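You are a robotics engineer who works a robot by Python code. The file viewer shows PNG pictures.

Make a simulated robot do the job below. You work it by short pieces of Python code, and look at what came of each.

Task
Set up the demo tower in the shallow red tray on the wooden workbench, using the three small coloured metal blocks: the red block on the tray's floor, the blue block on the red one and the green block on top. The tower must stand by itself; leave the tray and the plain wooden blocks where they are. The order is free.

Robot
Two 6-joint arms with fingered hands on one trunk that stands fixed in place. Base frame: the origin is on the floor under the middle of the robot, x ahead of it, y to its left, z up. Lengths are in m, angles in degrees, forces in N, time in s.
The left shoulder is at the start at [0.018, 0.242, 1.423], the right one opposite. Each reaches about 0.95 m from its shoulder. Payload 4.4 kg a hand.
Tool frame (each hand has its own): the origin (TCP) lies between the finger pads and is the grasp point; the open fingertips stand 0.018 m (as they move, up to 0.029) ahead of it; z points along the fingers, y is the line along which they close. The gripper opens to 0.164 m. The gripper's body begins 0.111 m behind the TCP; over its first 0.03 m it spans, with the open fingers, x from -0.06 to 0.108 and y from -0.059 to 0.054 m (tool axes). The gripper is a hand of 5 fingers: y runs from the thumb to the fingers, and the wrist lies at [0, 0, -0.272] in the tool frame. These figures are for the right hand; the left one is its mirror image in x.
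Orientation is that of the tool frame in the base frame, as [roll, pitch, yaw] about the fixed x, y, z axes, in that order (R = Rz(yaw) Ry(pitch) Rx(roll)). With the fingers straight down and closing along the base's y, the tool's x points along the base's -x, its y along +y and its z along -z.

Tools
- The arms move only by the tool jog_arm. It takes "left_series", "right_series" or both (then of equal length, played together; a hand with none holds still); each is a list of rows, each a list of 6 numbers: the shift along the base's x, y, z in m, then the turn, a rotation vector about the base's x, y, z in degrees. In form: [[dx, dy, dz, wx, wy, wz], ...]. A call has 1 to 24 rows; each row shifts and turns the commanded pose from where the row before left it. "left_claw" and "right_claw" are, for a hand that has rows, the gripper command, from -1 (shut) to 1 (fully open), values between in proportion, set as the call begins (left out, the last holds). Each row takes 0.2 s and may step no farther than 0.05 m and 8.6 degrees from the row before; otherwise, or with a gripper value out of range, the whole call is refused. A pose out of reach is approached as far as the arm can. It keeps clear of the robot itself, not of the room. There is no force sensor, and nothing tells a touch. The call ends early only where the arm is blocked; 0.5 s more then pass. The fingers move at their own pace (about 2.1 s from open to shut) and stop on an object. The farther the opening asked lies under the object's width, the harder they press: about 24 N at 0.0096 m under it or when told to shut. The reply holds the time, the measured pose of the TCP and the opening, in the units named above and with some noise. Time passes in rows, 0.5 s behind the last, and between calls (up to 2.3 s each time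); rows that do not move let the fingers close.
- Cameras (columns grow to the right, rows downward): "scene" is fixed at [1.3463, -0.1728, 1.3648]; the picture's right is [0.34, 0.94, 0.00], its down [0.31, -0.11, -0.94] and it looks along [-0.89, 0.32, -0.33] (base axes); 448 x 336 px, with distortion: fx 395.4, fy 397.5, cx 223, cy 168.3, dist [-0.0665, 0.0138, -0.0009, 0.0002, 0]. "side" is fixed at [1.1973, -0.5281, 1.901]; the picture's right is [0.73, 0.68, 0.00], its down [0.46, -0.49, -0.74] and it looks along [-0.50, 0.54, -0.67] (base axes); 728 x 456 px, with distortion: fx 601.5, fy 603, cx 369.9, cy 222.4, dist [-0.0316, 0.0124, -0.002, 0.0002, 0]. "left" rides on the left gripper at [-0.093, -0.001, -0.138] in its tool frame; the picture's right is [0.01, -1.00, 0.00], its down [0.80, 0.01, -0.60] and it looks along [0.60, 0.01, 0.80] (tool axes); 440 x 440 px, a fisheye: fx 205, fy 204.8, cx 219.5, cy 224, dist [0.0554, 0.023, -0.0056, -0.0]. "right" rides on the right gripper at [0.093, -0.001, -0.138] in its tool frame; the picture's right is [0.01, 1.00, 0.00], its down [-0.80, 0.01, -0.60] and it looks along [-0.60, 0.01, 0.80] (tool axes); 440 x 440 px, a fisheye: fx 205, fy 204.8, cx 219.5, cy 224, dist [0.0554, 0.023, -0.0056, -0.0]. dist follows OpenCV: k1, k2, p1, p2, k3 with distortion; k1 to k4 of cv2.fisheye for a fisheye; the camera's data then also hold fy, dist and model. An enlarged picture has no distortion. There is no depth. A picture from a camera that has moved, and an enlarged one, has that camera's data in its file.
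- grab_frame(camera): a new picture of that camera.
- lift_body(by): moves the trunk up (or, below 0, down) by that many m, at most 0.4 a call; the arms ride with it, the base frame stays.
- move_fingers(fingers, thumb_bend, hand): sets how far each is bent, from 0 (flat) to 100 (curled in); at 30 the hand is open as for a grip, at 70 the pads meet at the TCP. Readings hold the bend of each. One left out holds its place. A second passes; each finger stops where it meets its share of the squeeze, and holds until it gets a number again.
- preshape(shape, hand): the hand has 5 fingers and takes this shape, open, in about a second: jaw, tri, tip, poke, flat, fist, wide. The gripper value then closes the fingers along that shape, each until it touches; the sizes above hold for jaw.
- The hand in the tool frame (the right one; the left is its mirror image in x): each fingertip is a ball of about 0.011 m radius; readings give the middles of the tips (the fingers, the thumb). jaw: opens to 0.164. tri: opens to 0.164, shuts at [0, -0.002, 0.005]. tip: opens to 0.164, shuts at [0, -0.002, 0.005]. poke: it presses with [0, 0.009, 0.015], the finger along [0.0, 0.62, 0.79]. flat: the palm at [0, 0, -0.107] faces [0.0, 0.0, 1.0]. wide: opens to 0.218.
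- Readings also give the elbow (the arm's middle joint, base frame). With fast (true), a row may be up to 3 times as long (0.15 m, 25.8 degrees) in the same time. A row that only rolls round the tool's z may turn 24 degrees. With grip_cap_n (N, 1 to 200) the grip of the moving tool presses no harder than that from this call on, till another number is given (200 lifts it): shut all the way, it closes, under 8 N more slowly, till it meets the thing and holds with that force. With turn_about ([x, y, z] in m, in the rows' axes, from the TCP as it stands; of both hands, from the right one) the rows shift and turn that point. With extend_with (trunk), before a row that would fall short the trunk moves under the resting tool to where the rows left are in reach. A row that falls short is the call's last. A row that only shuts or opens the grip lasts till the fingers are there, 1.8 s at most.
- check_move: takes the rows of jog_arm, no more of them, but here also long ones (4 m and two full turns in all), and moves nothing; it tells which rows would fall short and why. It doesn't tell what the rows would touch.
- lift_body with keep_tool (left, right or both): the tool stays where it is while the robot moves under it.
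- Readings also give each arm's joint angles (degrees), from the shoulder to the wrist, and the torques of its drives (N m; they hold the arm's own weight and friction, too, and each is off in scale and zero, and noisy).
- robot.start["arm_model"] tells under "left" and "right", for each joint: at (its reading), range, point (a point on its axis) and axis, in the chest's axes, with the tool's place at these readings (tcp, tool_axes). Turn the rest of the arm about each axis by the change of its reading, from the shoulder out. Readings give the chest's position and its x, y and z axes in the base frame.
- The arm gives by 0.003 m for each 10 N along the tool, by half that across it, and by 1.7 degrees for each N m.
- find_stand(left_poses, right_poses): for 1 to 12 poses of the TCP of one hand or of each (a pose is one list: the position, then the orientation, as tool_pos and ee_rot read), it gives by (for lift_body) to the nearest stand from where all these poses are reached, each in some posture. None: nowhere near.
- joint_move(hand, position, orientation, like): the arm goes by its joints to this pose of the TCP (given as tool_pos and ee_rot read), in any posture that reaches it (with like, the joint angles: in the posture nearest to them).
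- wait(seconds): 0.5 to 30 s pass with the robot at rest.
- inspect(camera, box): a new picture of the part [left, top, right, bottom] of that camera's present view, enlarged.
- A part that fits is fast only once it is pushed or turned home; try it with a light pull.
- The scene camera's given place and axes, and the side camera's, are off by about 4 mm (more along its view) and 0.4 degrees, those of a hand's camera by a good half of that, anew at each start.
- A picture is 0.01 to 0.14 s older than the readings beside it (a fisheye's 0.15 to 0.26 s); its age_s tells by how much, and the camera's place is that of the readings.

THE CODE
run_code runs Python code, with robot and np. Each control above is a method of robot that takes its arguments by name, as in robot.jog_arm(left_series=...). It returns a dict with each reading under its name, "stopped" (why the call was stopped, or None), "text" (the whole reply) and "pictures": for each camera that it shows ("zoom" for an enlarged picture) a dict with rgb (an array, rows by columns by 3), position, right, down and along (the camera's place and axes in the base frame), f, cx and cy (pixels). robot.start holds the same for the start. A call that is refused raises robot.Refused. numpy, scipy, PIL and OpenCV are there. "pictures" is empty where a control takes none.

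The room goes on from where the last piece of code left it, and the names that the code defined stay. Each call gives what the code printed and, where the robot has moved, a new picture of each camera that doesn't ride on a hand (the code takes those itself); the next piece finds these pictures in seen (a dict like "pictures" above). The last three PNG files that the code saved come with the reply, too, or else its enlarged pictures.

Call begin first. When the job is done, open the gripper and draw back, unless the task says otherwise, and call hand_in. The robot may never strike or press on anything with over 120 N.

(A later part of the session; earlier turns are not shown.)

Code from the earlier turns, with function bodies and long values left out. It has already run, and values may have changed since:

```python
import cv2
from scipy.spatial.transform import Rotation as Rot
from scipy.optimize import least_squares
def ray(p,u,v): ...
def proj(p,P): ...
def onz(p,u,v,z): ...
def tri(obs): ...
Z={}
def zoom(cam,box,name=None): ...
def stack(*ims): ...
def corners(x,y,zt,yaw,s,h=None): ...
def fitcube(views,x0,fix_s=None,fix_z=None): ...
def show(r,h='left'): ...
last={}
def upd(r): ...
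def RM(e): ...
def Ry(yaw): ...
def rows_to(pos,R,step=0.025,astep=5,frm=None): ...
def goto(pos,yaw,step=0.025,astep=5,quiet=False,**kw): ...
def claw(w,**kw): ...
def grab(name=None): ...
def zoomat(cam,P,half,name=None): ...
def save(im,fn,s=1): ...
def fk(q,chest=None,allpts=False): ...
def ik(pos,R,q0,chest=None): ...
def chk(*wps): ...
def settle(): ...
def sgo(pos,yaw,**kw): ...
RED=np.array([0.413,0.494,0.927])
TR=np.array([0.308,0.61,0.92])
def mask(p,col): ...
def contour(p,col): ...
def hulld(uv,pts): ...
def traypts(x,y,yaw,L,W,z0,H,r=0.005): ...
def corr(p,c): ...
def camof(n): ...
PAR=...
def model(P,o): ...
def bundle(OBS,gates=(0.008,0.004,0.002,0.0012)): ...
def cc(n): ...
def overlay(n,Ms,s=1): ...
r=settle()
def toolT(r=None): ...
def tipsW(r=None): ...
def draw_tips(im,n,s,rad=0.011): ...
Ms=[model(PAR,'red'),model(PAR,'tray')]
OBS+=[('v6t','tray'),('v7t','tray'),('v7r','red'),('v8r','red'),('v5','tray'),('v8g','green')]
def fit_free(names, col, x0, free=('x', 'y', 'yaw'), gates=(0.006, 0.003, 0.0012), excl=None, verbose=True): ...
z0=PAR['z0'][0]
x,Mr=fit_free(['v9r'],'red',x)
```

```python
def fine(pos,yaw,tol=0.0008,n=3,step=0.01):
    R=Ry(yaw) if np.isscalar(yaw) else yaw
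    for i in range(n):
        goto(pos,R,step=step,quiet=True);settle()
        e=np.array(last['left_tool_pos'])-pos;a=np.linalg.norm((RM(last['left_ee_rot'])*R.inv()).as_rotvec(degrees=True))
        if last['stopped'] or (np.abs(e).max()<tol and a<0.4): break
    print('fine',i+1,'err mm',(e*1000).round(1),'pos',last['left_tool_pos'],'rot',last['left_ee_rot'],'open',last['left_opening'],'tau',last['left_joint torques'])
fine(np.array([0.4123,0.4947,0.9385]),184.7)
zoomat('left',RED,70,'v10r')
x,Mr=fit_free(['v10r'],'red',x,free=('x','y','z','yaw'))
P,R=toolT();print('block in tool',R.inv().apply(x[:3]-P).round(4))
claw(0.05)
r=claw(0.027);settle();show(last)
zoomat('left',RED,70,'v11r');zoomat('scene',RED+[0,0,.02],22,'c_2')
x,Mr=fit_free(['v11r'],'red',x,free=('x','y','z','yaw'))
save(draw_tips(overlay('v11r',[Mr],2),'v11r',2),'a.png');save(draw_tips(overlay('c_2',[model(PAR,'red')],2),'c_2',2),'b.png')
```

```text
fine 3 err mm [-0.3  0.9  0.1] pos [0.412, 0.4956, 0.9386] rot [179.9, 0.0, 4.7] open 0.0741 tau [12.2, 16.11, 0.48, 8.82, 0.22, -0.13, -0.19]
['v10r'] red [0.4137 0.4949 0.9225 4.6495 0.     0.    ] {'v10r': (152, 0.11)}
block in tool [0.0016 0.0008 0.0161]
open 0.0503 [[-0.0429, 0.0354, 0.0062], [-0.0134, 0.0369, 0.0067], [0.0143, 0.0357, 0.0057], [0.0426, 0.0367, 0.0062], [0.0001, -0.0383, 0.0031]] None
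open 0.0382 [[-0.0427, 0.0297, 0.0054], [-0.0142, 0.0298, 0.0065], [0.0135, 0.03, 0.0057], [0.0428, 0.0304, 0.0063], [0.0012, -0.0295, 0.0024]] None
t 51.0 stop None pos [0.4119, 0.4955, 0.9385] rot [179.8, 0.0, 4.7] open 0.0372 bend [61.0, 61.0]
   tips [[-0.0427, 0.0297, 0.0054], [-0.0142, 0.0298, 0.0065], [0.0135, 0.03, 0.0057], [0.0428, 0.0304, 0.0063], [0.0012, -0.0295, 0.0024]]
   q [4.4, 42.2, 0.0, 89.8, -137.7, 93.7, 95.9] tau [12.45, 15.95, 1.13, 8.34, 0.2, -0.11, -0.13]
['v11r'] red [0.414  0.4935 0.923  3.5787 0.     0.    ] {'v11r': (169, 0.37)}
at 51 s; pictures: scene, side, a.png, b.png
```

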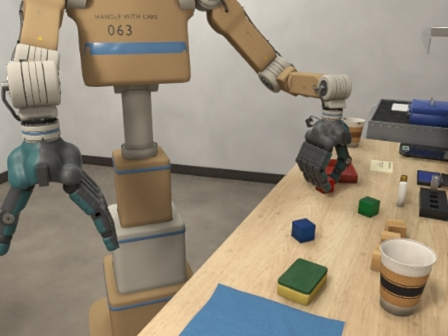

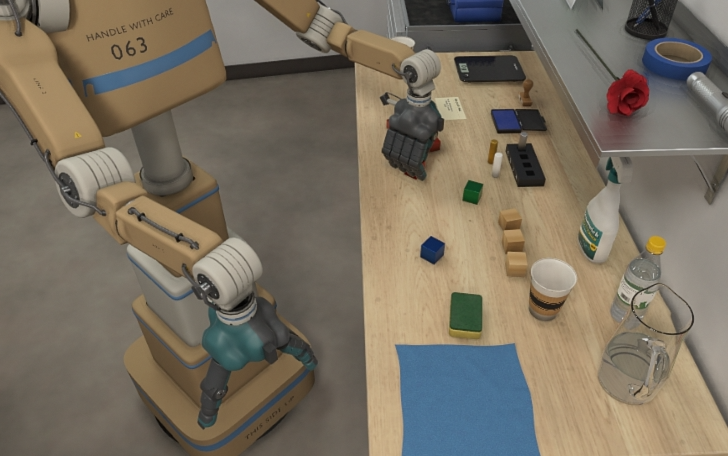

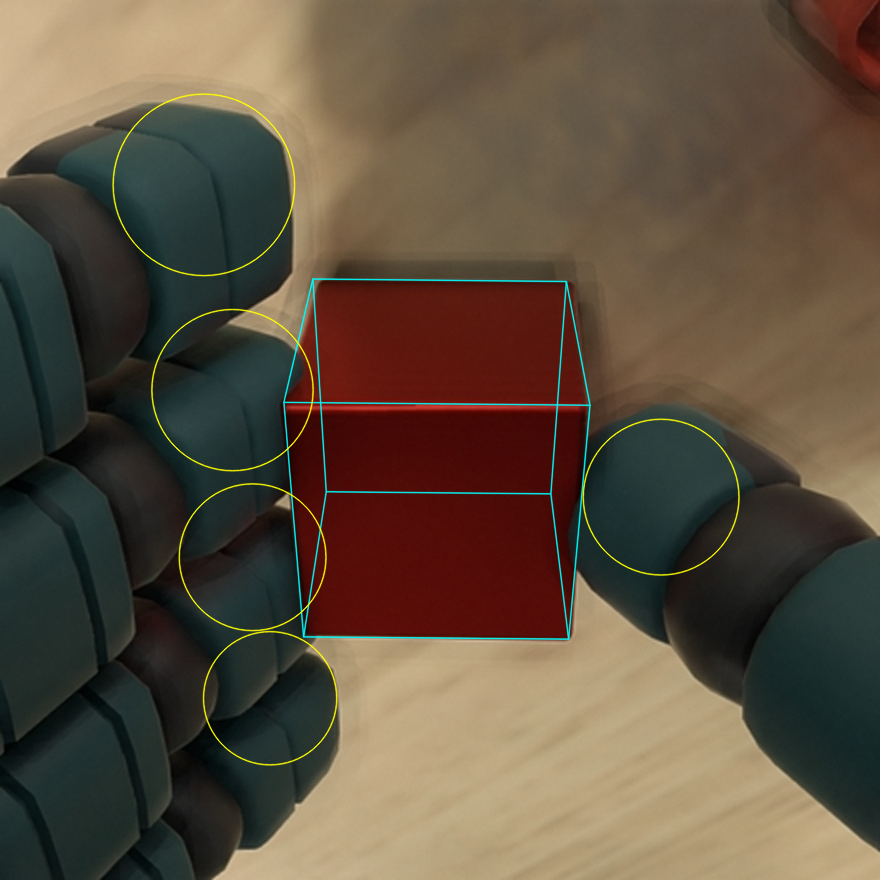

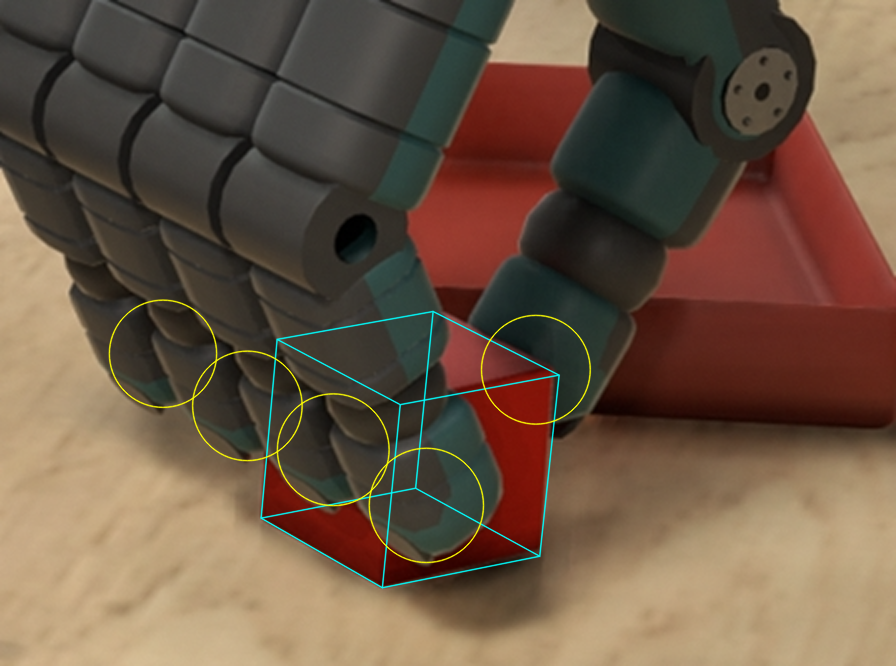

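```python
P,R=toolT()
sgo(P+[0,0,0.015],R,step=0.005);settle()
zoomat('left',toolT()[0]-[0,0,.015],70,'v12')
x,Mr=fit_free(['v12'],'red',[x[0],x[1],x[2]+0.015,4.5,0,0],free=('x','y','z','yaw','rx','ry'))
P,R=toolT();print('block in tool',R.inv().apply(x[:3]-P).round(4),last['left_opening'])
sgo([P[0],P[1],1.0],R,step=0.012);settle();show(last)
P,R=toolT()
zoomat('left',P-[0,0,.015],70,'v13');zoomat('scene',P-[0,0,.02],22,'c_2')
x,Mr=fit_free(['v13'],'red',[x[0],x[1],P[2]-.016,4.5,0,0],free=('x','y','z','yaw','rx','ry'))
print('block in tool',R.inv().apply(x[:3]-P).round(4))
save(draw_tips(overlay('v13',[Mr],2),'v13',2),'a.png');save(overlay('c_2',[Mr],2),'b.png')
```

```text
every row is in reach
t 52.1 pos [0.4113, 0.4964, 0.9517] rot [179.9, 0.0, 4.7] open 0.0371 elbow [0.0787, 0.4865, 1.2185] q [4.3, 43.7, 0.0, 91.7, -136.2, 94.9, 97.1] chest [0.0096, 0.0029, 1.4722]
['v12'] red [0.4138 0.4947 0.9371 4.3174 2.4564 0.1554] {'v12': (169, 0.24)}
block in tool [0.0021 0.0019 0.0146] 0.0371
every row is in reach
t 53.9 pos [0.4102, 0.4954, 1.0004] rot [179.9, -0.1, 4.7] open 0.0372 elbow [0.0766, 0.5074, 1.2457] q [4.6, 49.2, 0.0, 97.3, -130.2, 98.8, 101.7] chest [0.0095, 0.003, 1.4722]
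t 54.4 stop None pos [0.4103, 0.4956, 1.0001] rot [179.9, 0.0, 4.7] open 0.0357 bend [61.0, 62.0]
   tips [[-0.0427, 0.0297, 0.0054], [-0.0142, 0.0303, 0.0061], [0.0143, 0.03, 0.0059], [0.0428, 0.0304, 0.0063], [0.0005, -0.0303, 0.0029]]
   q [4.7, 49.2, 0.0, 97.2, -130.2, 98.8, 101.6] tau [12.85, 16.33, 0.59, 8.08, 0.13, -0.19, -0.22]
['v13'] red [ 0.4107  0.4937  0.985   4.4475  0.9026 -0.0638] {'v13': (169, 0.24)}
block in tool [0.0003 0.0019 0.0151]
at 54 s; pictures: scene, side, a.png, b.png
```

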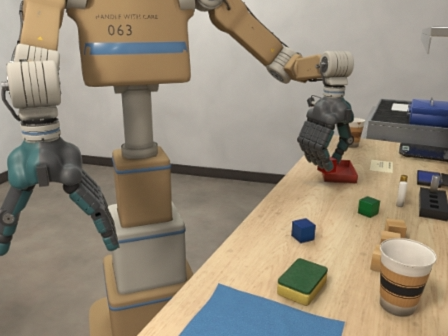

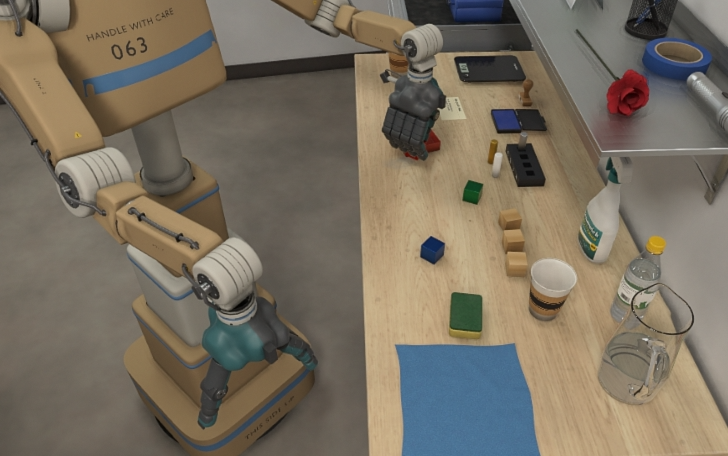

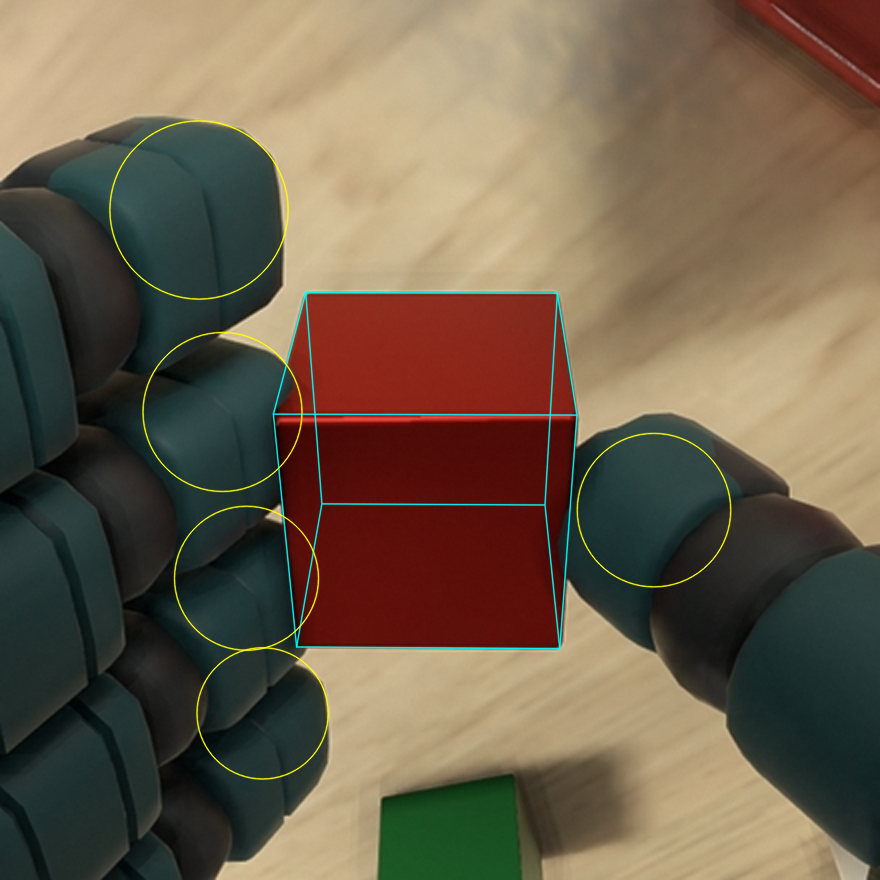

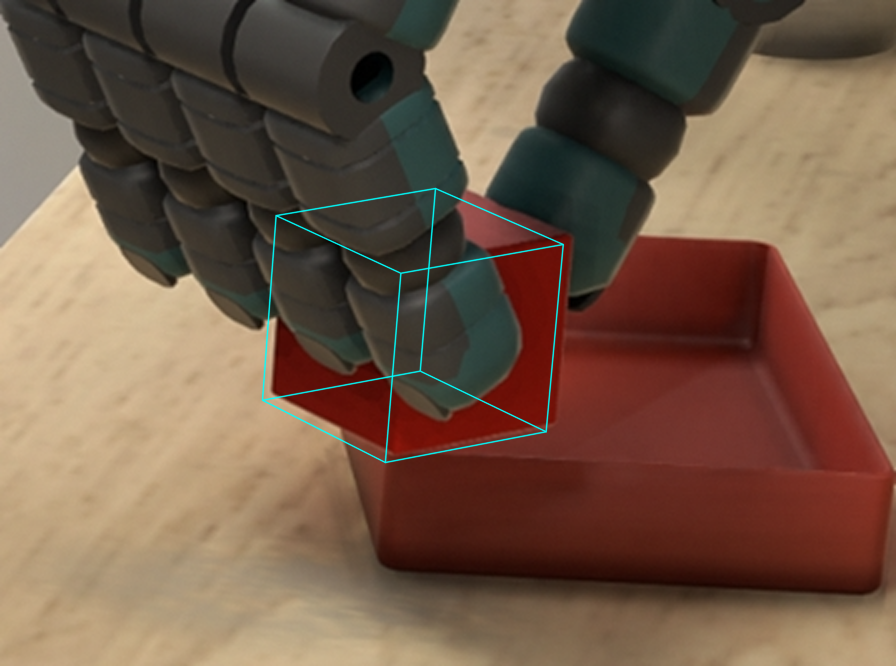

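```python
sgo([0.3052,0.6172,1.0],152.4,step=0.015,astep=4);settle()
fine(np.array([0.3052,0.6172,0.972]),152.4,n=2)
P,R=toolT()
zoomat('left',[P[0],P[1],0.945],105,'v14');zoomat('scene',[P[0],P[1],0.945],24,'c_3');zoomat('side',[P[0],P[1],0.945],36,'s_3')
def fit_tray(n):
    p=cc(n);c=contour(Z[n],'red');t=PAR['tray'].copy()
    def dist(v,pts):
        M=traypts(*v,t[3],t[4],PAR['z0'][0],t[5]);return (hulld(proj(p,M),pts)+.25)*((M.mean(0)-p['position'])@p['along'])/p['f']
    v=t[:3].copy()
    for g in (0.004,0.002,0.001):
        s=c[np.abs(dist(v,c))<g];s=s[::max(1,len(s)//200)]
        v=least_squares(lambda w:dist(w,s)/.0005,v,loss='soft_l1',x_scale=[.001,.001,1]).x
    print('tray',n,v.round(4),len(s),np.std(dist(v,s)).round(5));return v,traypts(*v,t[3],t[4],PAR['z0'][0],t[5])
v,Mt=fit_tray('v14')
print('tray centre in tool',R.inv().apply([v[0]-P[0],v[1]-P[1],0]).round(4))
save(draw_tips(overlay('v14',[Mt],2),'v14',2),'a.png');save(draw_tips(overlay('c_3',[model(PAR,'tray')],2.5),'c_3',2.5),'b.png');save(overlay('s_3',[model(PAR,'tray')],1.5),'c.png')
```

```text
every row is in reach
t 57.7 pos [0.3054, 0.615, 1.0017] rot [-180.0, 0.0, -27.6] open 0.036 elbow [-0.0126, 0.5817, 1.3707] q [-16.8, 73.0, 0.0, 94.9, -107.7, 75.0, 62.0] chest [0.0085, 0.0043, 1.4715]
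fine 2 err mm [-1.1 -0.3 -1.1] pos [0.3041, 0.6169, 0.9709] rot [179.9, 0.0, -27.6] open 0.036 tau [6.98, 20.24, 0.65, 4.97, 0.15, -0.09, -0.12]
tray v14 [  0.3044   0.6185 -27.4148] 215 0.00038
tray centre in tool [-0.0005 -0.0016 -0.    ]
at 61 s; pictures: scene, side, a.png, b.png, c.png
```

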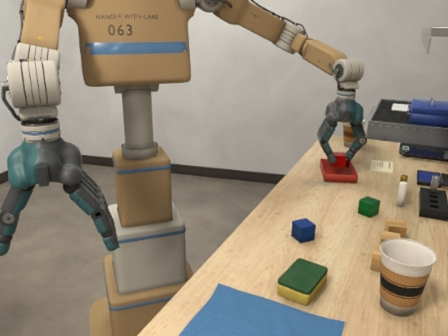

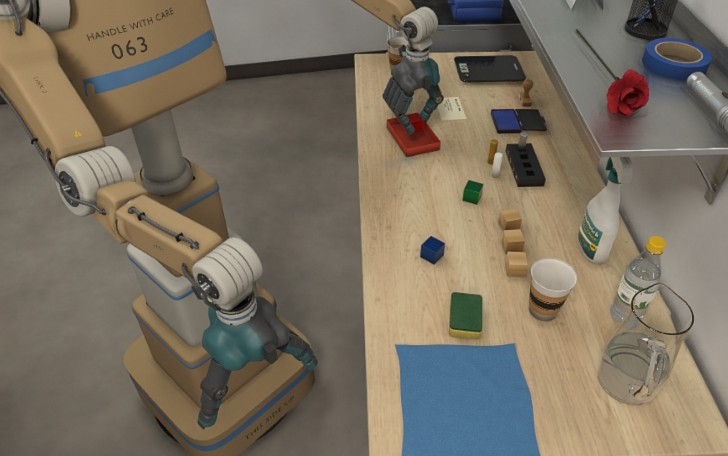

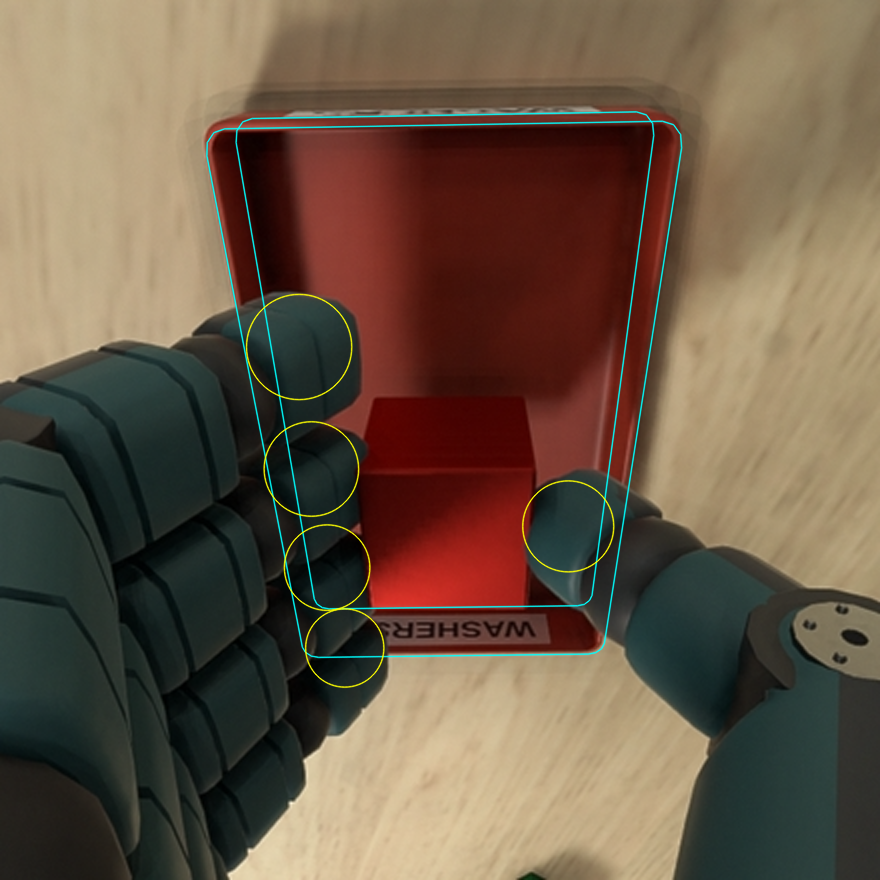

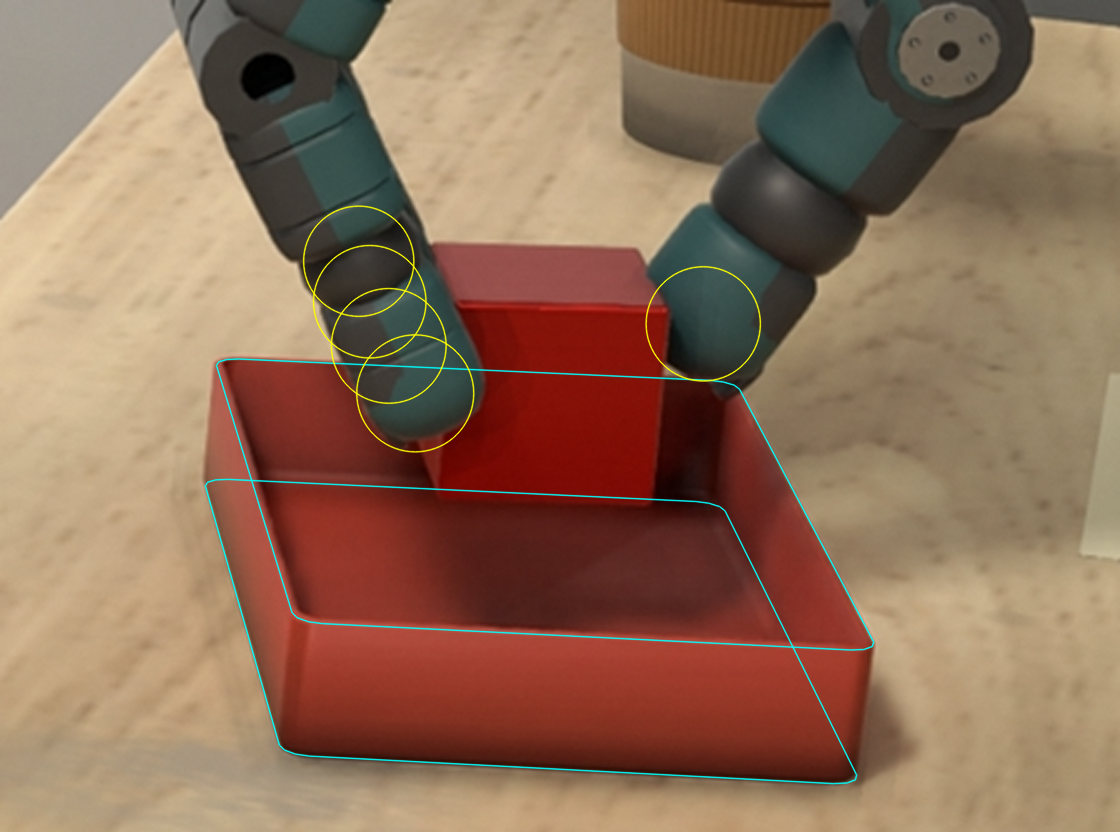

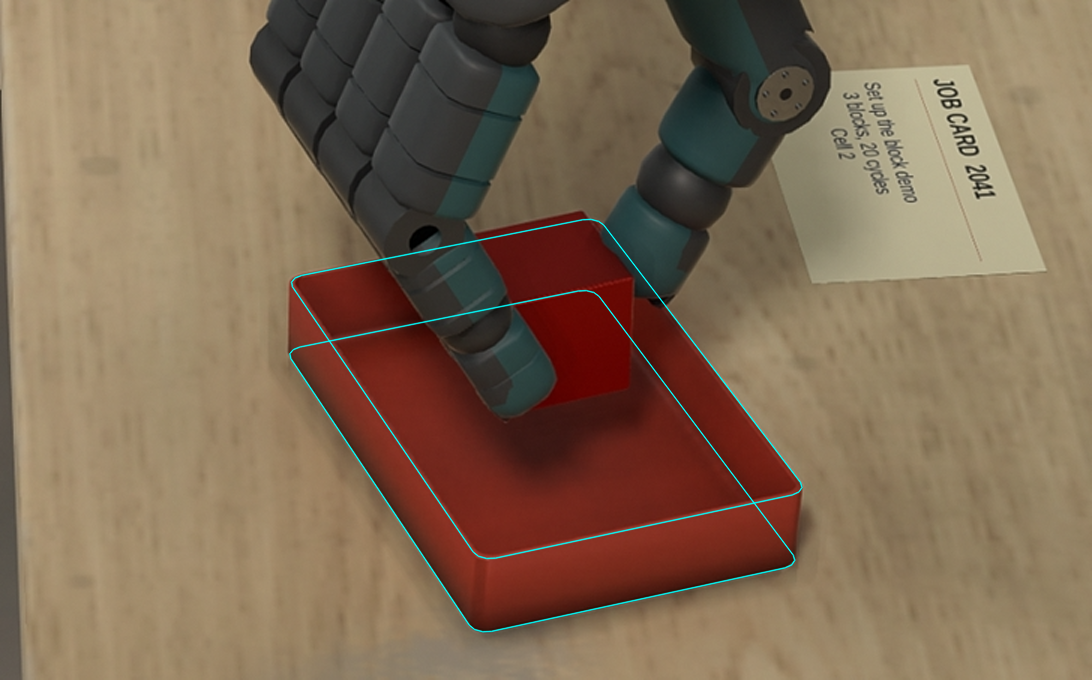

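```python
def avgpos(n=3):
    Ps=[np.array(upd(robot.wait(seconds=0.5))['left_tool_pos']) for i in range(n)];print('avg pos',np.mean(Ps,0).round(4),np.std(Ps,0).round(4),last['left_ee_rot'],last['left_opening'],last['left_joint torques']);return np.mean(Ps,0)
def shift(d,step=0.005,**kw):
    d=np.array(d,float);n=int(max(1,np.ceil(np.linalg.norm(d)/step)))
    r=upd(robot.jog_arm(left_series=[[*map(float,d/n),0,0,0]]*n,**kw))
    print('shift',r['stopped'],r['left_tool_pos'],r['left_ee_rot'],r['left_opening']);return r
P=avgpos()
shift([0,0,0.946-P[2]]);P=avgpos(2)
def look(P,tag,zc=None):
    c=[P[0],P[1],zc or P[2]-0.01]
    zoomat('left',c,105,'v'+tag);zoomat('scene',c,24,'c_'+tag);zoomat('side',c,36,'s_'+tag)
look(P,'15')
v,Mt=fit_tray('v15')
save(Z['v15'],'a.png',2);save(overlay('c_15',[model(PAR,'tray')],2.5),'b.png');save(Z['s_15'],'c.png',1.5)
```

```text
avg pos [0.3042 0.6169 0.971 ] [0. 0. 0.] [179.9, 0.0, -27.6] 0.036 [7.09, 21.16, 0.8, 4.85, 0.11, -0.07, -0.2]
shift None [0.3048, 0.6177, 0.9466] [-180.0, 0.0, -27.6] 0.036
avg pos [0.3049 0.6174 0.9467] [0. 0. 0.] [-180.0, 0.0, -27.6] 0.036 [6.97, 20.92, 0.89, 5.02, 0.13, -0.1, -0.19]
tray v15 [  0.3049   0.6169 -27.9282] 242 0.00039
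at 65 s; pictures: scene, side, a.png, b.png, c.png
```

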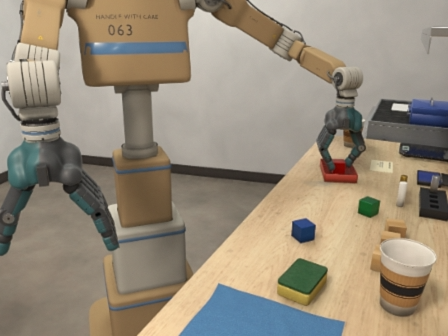

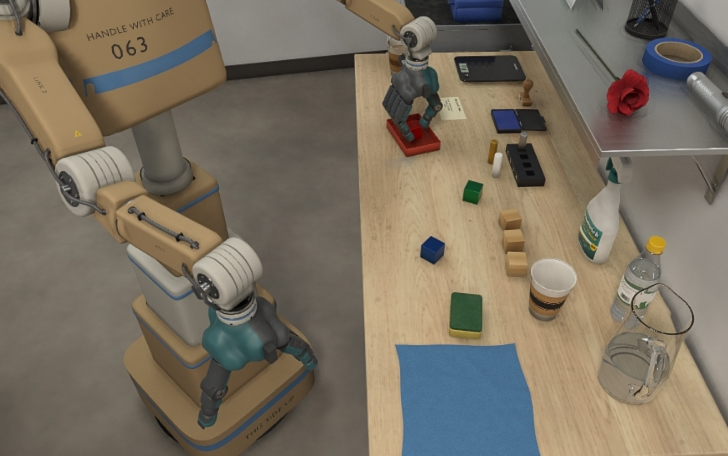

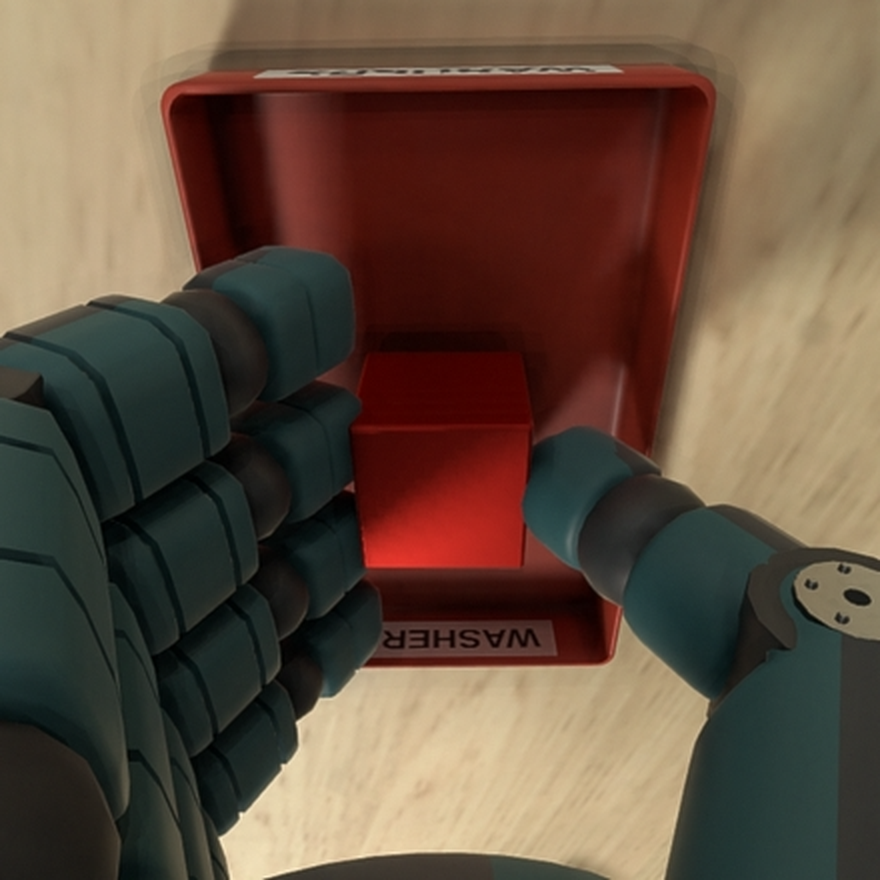

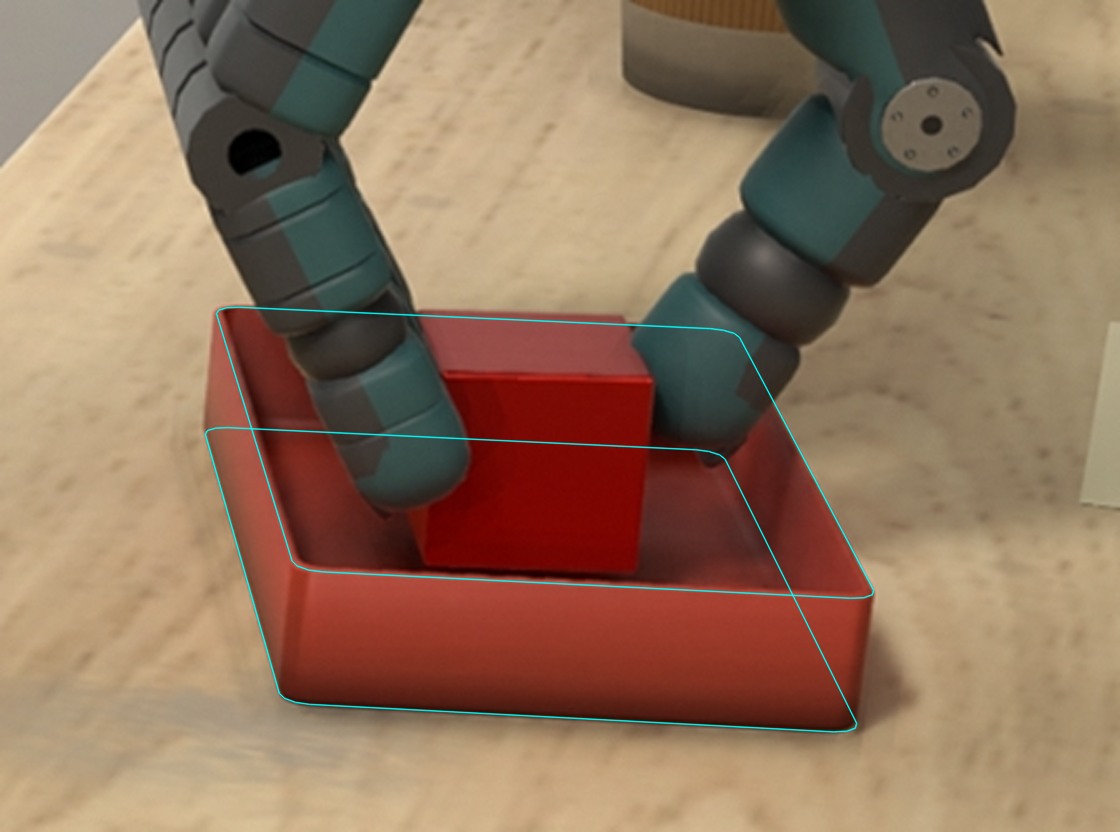

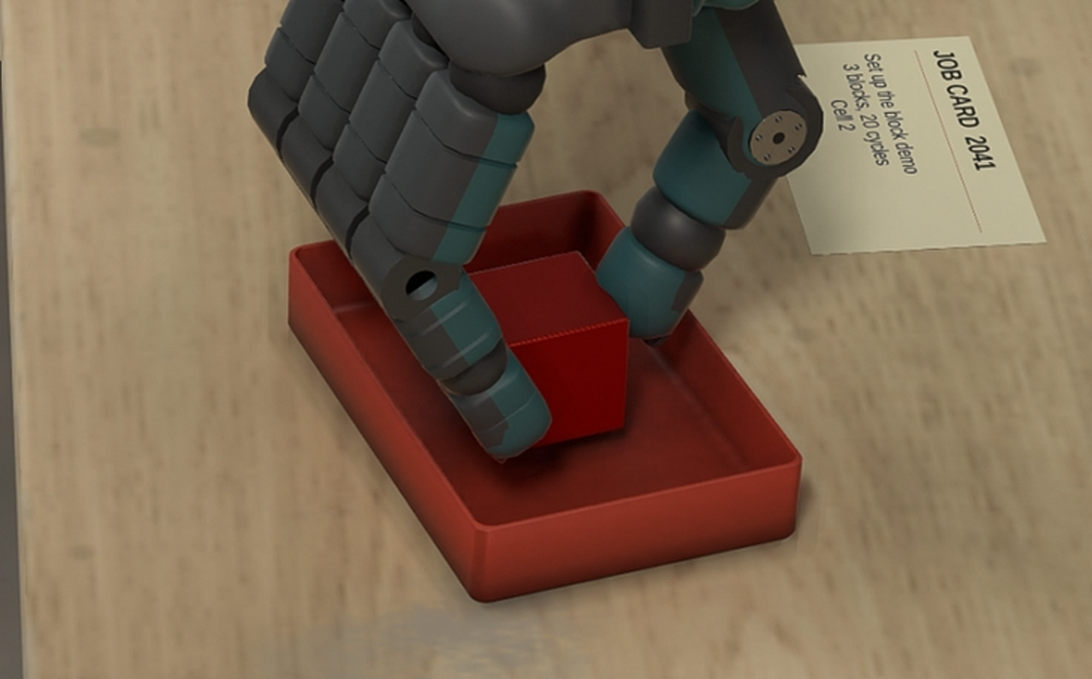

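```python
def track(ref,im,box,m=25):
    l,t,r,b=box;a=ref['rgb'][t:b,l:r].astype(np.float32);s=im['rgb'][t-m:b+m,l-m:r+m].astype(np.float32)
    c=cv2.matchTemplate(s,a,cv2.TM_CCOEFF_NORMED);y,x=np.unravel_index(c.argmax(),c.shape)
    def sub(v): return 0.5*(v[0]-v[2])/(v[0]-2*v[1]+v[2])
    try: return np.array([x-m+sub(c[y,x-1:x+2]),y-m+sub(c[y-1:y+2,x])])
    except Exception: return np.array([x-m,y-m])
cpt=[P[0],P[1],P[2]-0.01]
ref=Z['c_15'];mmpx=1000*((np.array(cpt)-ref['position'])@ref['along'])/ref['f']
for i in range(3):
    shift([0,0,-0.002]);settle()
    im=zoomat('scene',cpt,24,'c_16')
    print('  block mm',(track(ref,im,(205,115,245,165))*mmpx).round(2),'hand mm',(track(ref,im,(345,30,400,80))*mmpx).round(2),last['left_tool_pos'],last['left_joint torques'])
save(overlay('c_16',[model(PAR,'tray')],2.5),'b.png');zoomat('side',cpt,36,'s_16');save(Z['s_16'],'c.png',1.5)
```

```text
shift None [0.3044, 0.6174, 0.945] [179.9, 0.0, -27.6] 0.036
  block mm [2.34 1.4 ] hand mm [-0.05  2.04] [0.3045, 0.6173, 0.9451] [7.06, 21.31, 0.67, 5.68, 0.21, -0.08, -0.2]
shift None [0.3055, 0.6183, 0.9428] [179.9, 0.0, -27.6] 0.036
  block mm [2.13 1.55] hand mm [0.   3.84] [0.3056, 0.6183, 0.943] [7.26, 20.96, 0.9, 5.38, 0.14, -0.08, -0.18]
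shift None [0.3047, 0.6178, 0.9414] [-180.0, 0.0, -27.6] 0.0361
  block mm [-12.13   0.97] hand mm [-0.54  4.83] [0.3047, 0.6178, 0.9413] [6.18, 18.74, 1.05, 4.89, 0.39, 0.06, -0.19]
at 68 s; pictures: scene, side, b.png, c.png
```

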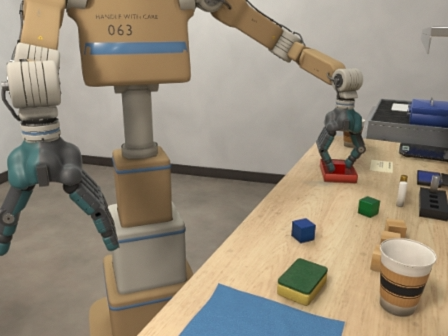

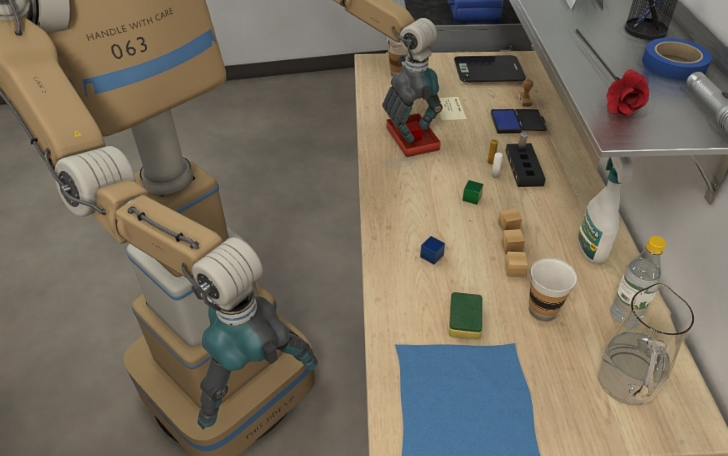

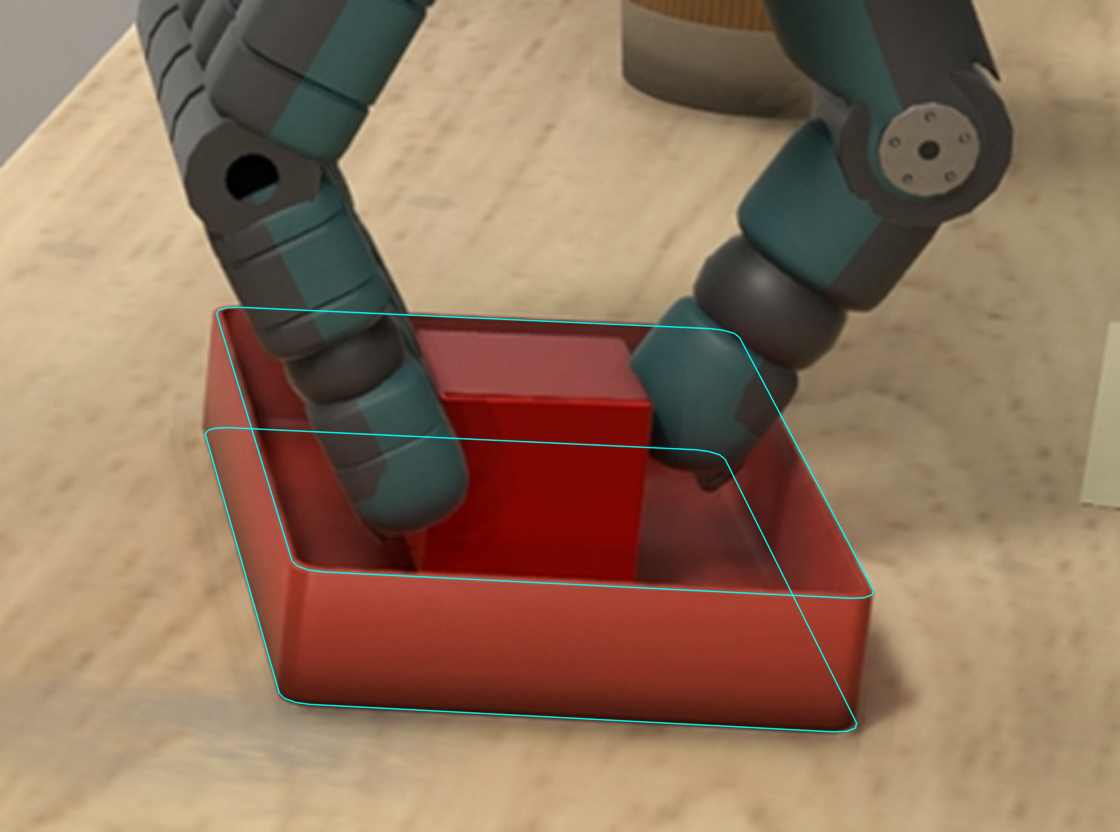

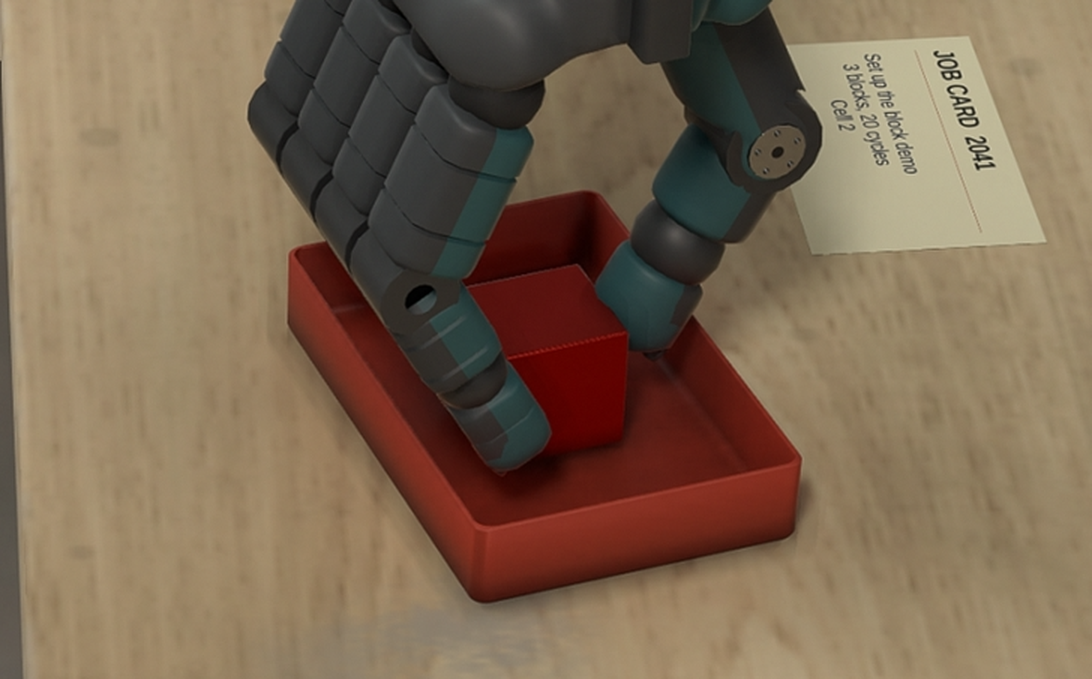

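```python
claw(0.046);settle()
look([cpt[0],cpt[1],cpt[2]+.01],'17')
save(Z['v17'],'a.png',2);save(overlay('c_17',[model(PAR,'tray')],2.5),'b.png')
show(last)
```

```text
open 0.0453 [[-0.0423, 0.0342, 0.0076], [-0.0138, 0.0343, 0.0071], [0.0146, 0.034, 0.0076], [0.0433, 0.0337, 0.0069], [-0.0002, -0.0357, 0.0035]] None
t 69.8 stop None pos [0.304, 0.6172, 0.9404] rot [-180.0, 0.0, -27.6] open 0.0458 bend [59.0, 59.0]
   tips [[-0.0423, 0.0342, 0.0076], [-0.0138, 0.0343, 0.0071], [0.0146, 0.034, 0.0076], [0.0433, 0.0337, 0.0069], [0.0001, -0.0372, 0.0029]]
   q [-13.2, 61.9, 0.0, 87.9, -117.4, 76.1, 56.5] tau [6.56, 19.81, 0.62, 5.21, 0.17, -0.04, -0.17]
at 70 s; pictures: scene, side, a.png, b.png
```

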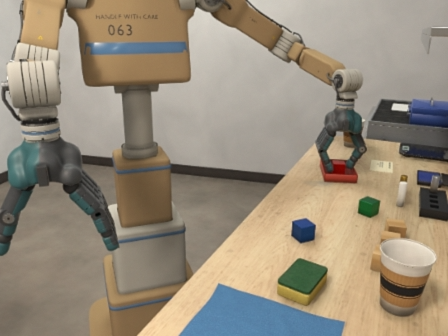

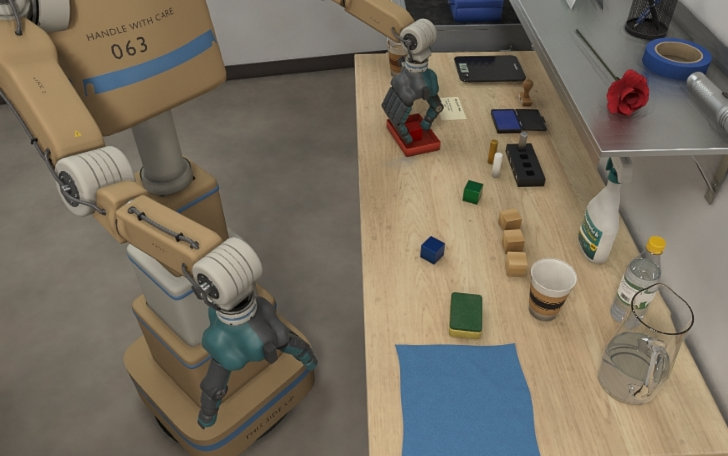

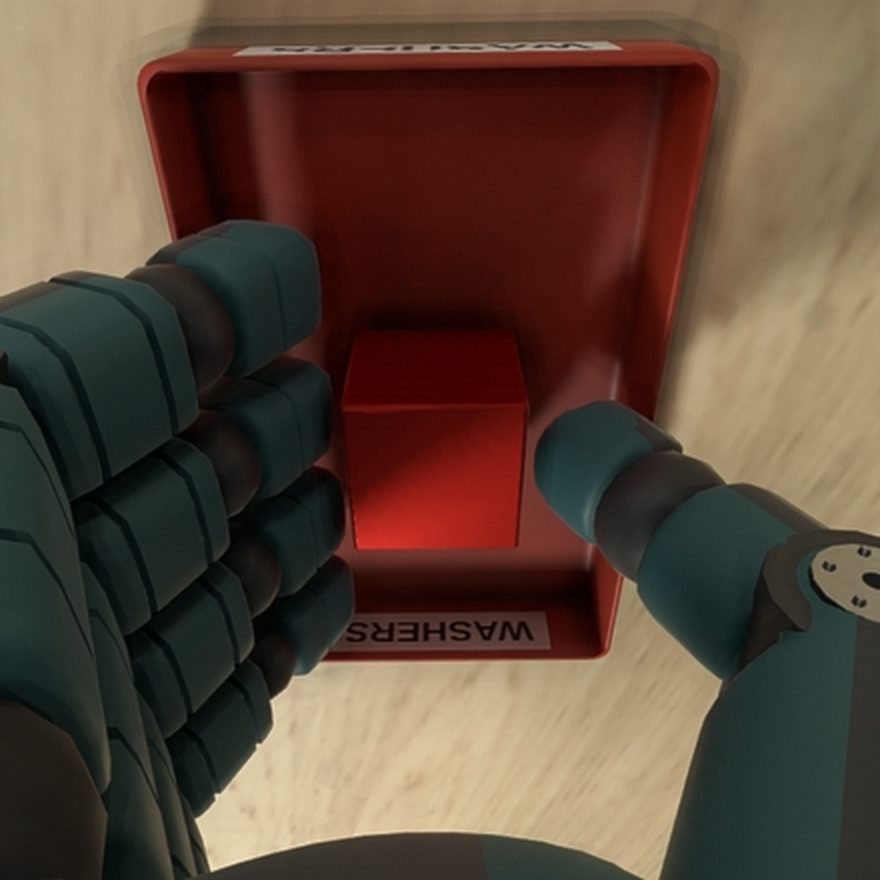

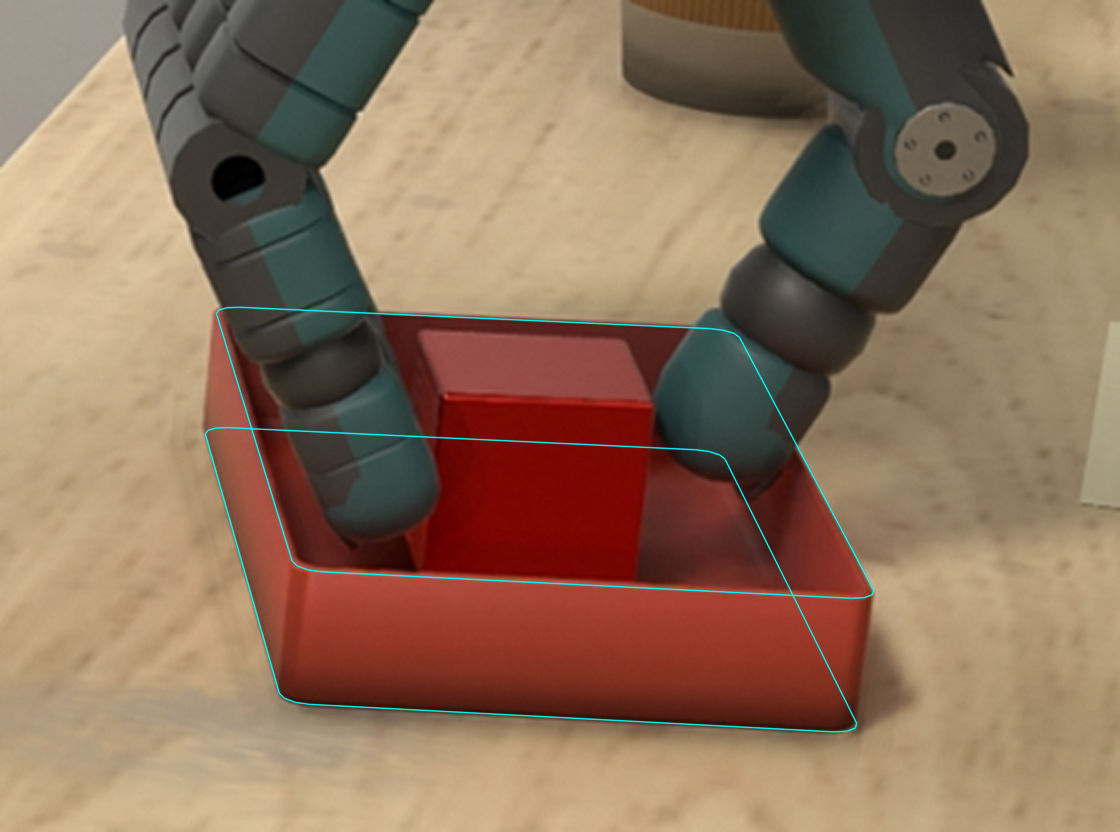

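```python
shift([0,0,0.03],step=0.004)
shift([0,0,0.045],step=0.012,left_claw=0.08/0.082-1);settle()
zoomat('left',[.305,.617,.927],50,'v18');zoomat('scene',[.305,.617,.94],22,'c_18');zoomat('side',[.305,.617,.94],32,'s_18')
Mr=corners(.305,.617,z0+.0025+.039,-27.6,.039)
save(overlay('v18',[Mr],2),'a.png');save(overlay('c_18',[Mr],2),'b.png');save(overlay('s_18',[Mr],1.5),'c.png')
def Rt(yaw,tx=0,ty=0): return Ry(yaw)*Rot.from_euler('xy',[tx,ty],degrees=True)
qn=last['left_joint angles']
for dz in (0,-0.05,-0.08):
  ch=np.array(last['chest position'])+[0,0,dz]
  for yaw in (184,):
    for tx in (-4,0,4):
      out=[]
      for z in (.935,1.0):
        q,e=ik(np.array([.639,.286,z]),Rt(yaw,tx),[40,20,0,50,-150,90,90],ch);out+=[q.round(0),round(e,4)]
      print(dz,yaw,tx,*out,'finger/thumb dz',Rt(yaw,tx).apply([[0,.03,.0065],[0,-.033,.003]])[:,2].round(4))
```

```text
shift None [0.3049, 0.6163, 0.971] [-180.0, 0.0, -27.6] 0.0458
shift None [0.3043, 0.6182, 1.0125] [-180.0, 0.0, -27.6] 0.0788
0 184 -4 [  47.   15.    0.   37. -160.   84.   93.] 0.0 [  46.   17.    0.   51. -159.   96.   96.] 0.0 finger/thumb dz [-0.0044 -0.0053]
0 184 0 [  48.   14.    0.   37. -164.   85.   95.] 0.0042 [  46.   15.    0.   51. -164.   97.   97.] 0.0 finger/thumb dz [-0.0065 -0.003 ]
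0 184 4 [  50.   15.    0.   33. -164.   83.   94.] 0.0241 [  47.   16.    0.   51. -164.   97.   97.] 0.0199 finger/thumb dz [-0.0086 -0.0007]
-0.05 184 -4 [  46.   17.    0.   49. -159.   94.   96.] 0.0 [  47.   19.    0.   58. -157.  103.   98.] 0.0 finger/thumb dz [-0.0044 -0.0053]
-0.05 184 0 [  46.   15.    0.   49. -164.   94.   97.] 0.0012 [  47.   17.    0.   58. -163.  104.   99.] 0.0 finger/thumb dz [-0.0065 -0.003 ]
-0.05 184 4 [  47.   16.    0.   48. -164.   95.   96.] 0.0212 [  47.   17.    0.   58. -164.  105.   99.] 0.0145 finger/thumb dz [-0.0086 -0.0007]
-0.08 184 -4 [  46.   18.    0.   53. -158.   98.   97.] 0.0 [  48.   20.    0.   60. -156.  107.  100.] 0.0 finger/thumb dz [-0.0044 -0.0053]
-0.08 184 0 [  46.   16.    0.   54. -164.   99.   98.] 0.0 [  48.   18.    0.   61. -161.  108.  100.] 0.0 finger/thumb dz [-0.0065 -0.003 ]
-0.08 184 4 [  47.   16.    0.   53. -164.  100.   97.] 0.0184 [  49.   17.    0.   61. -164.  109.   99.] 0.0108 finger/thumb dz [-0.0086 -0.0007]
at 74 s; pictures: scene, side, a.png, b.png, c.png
```

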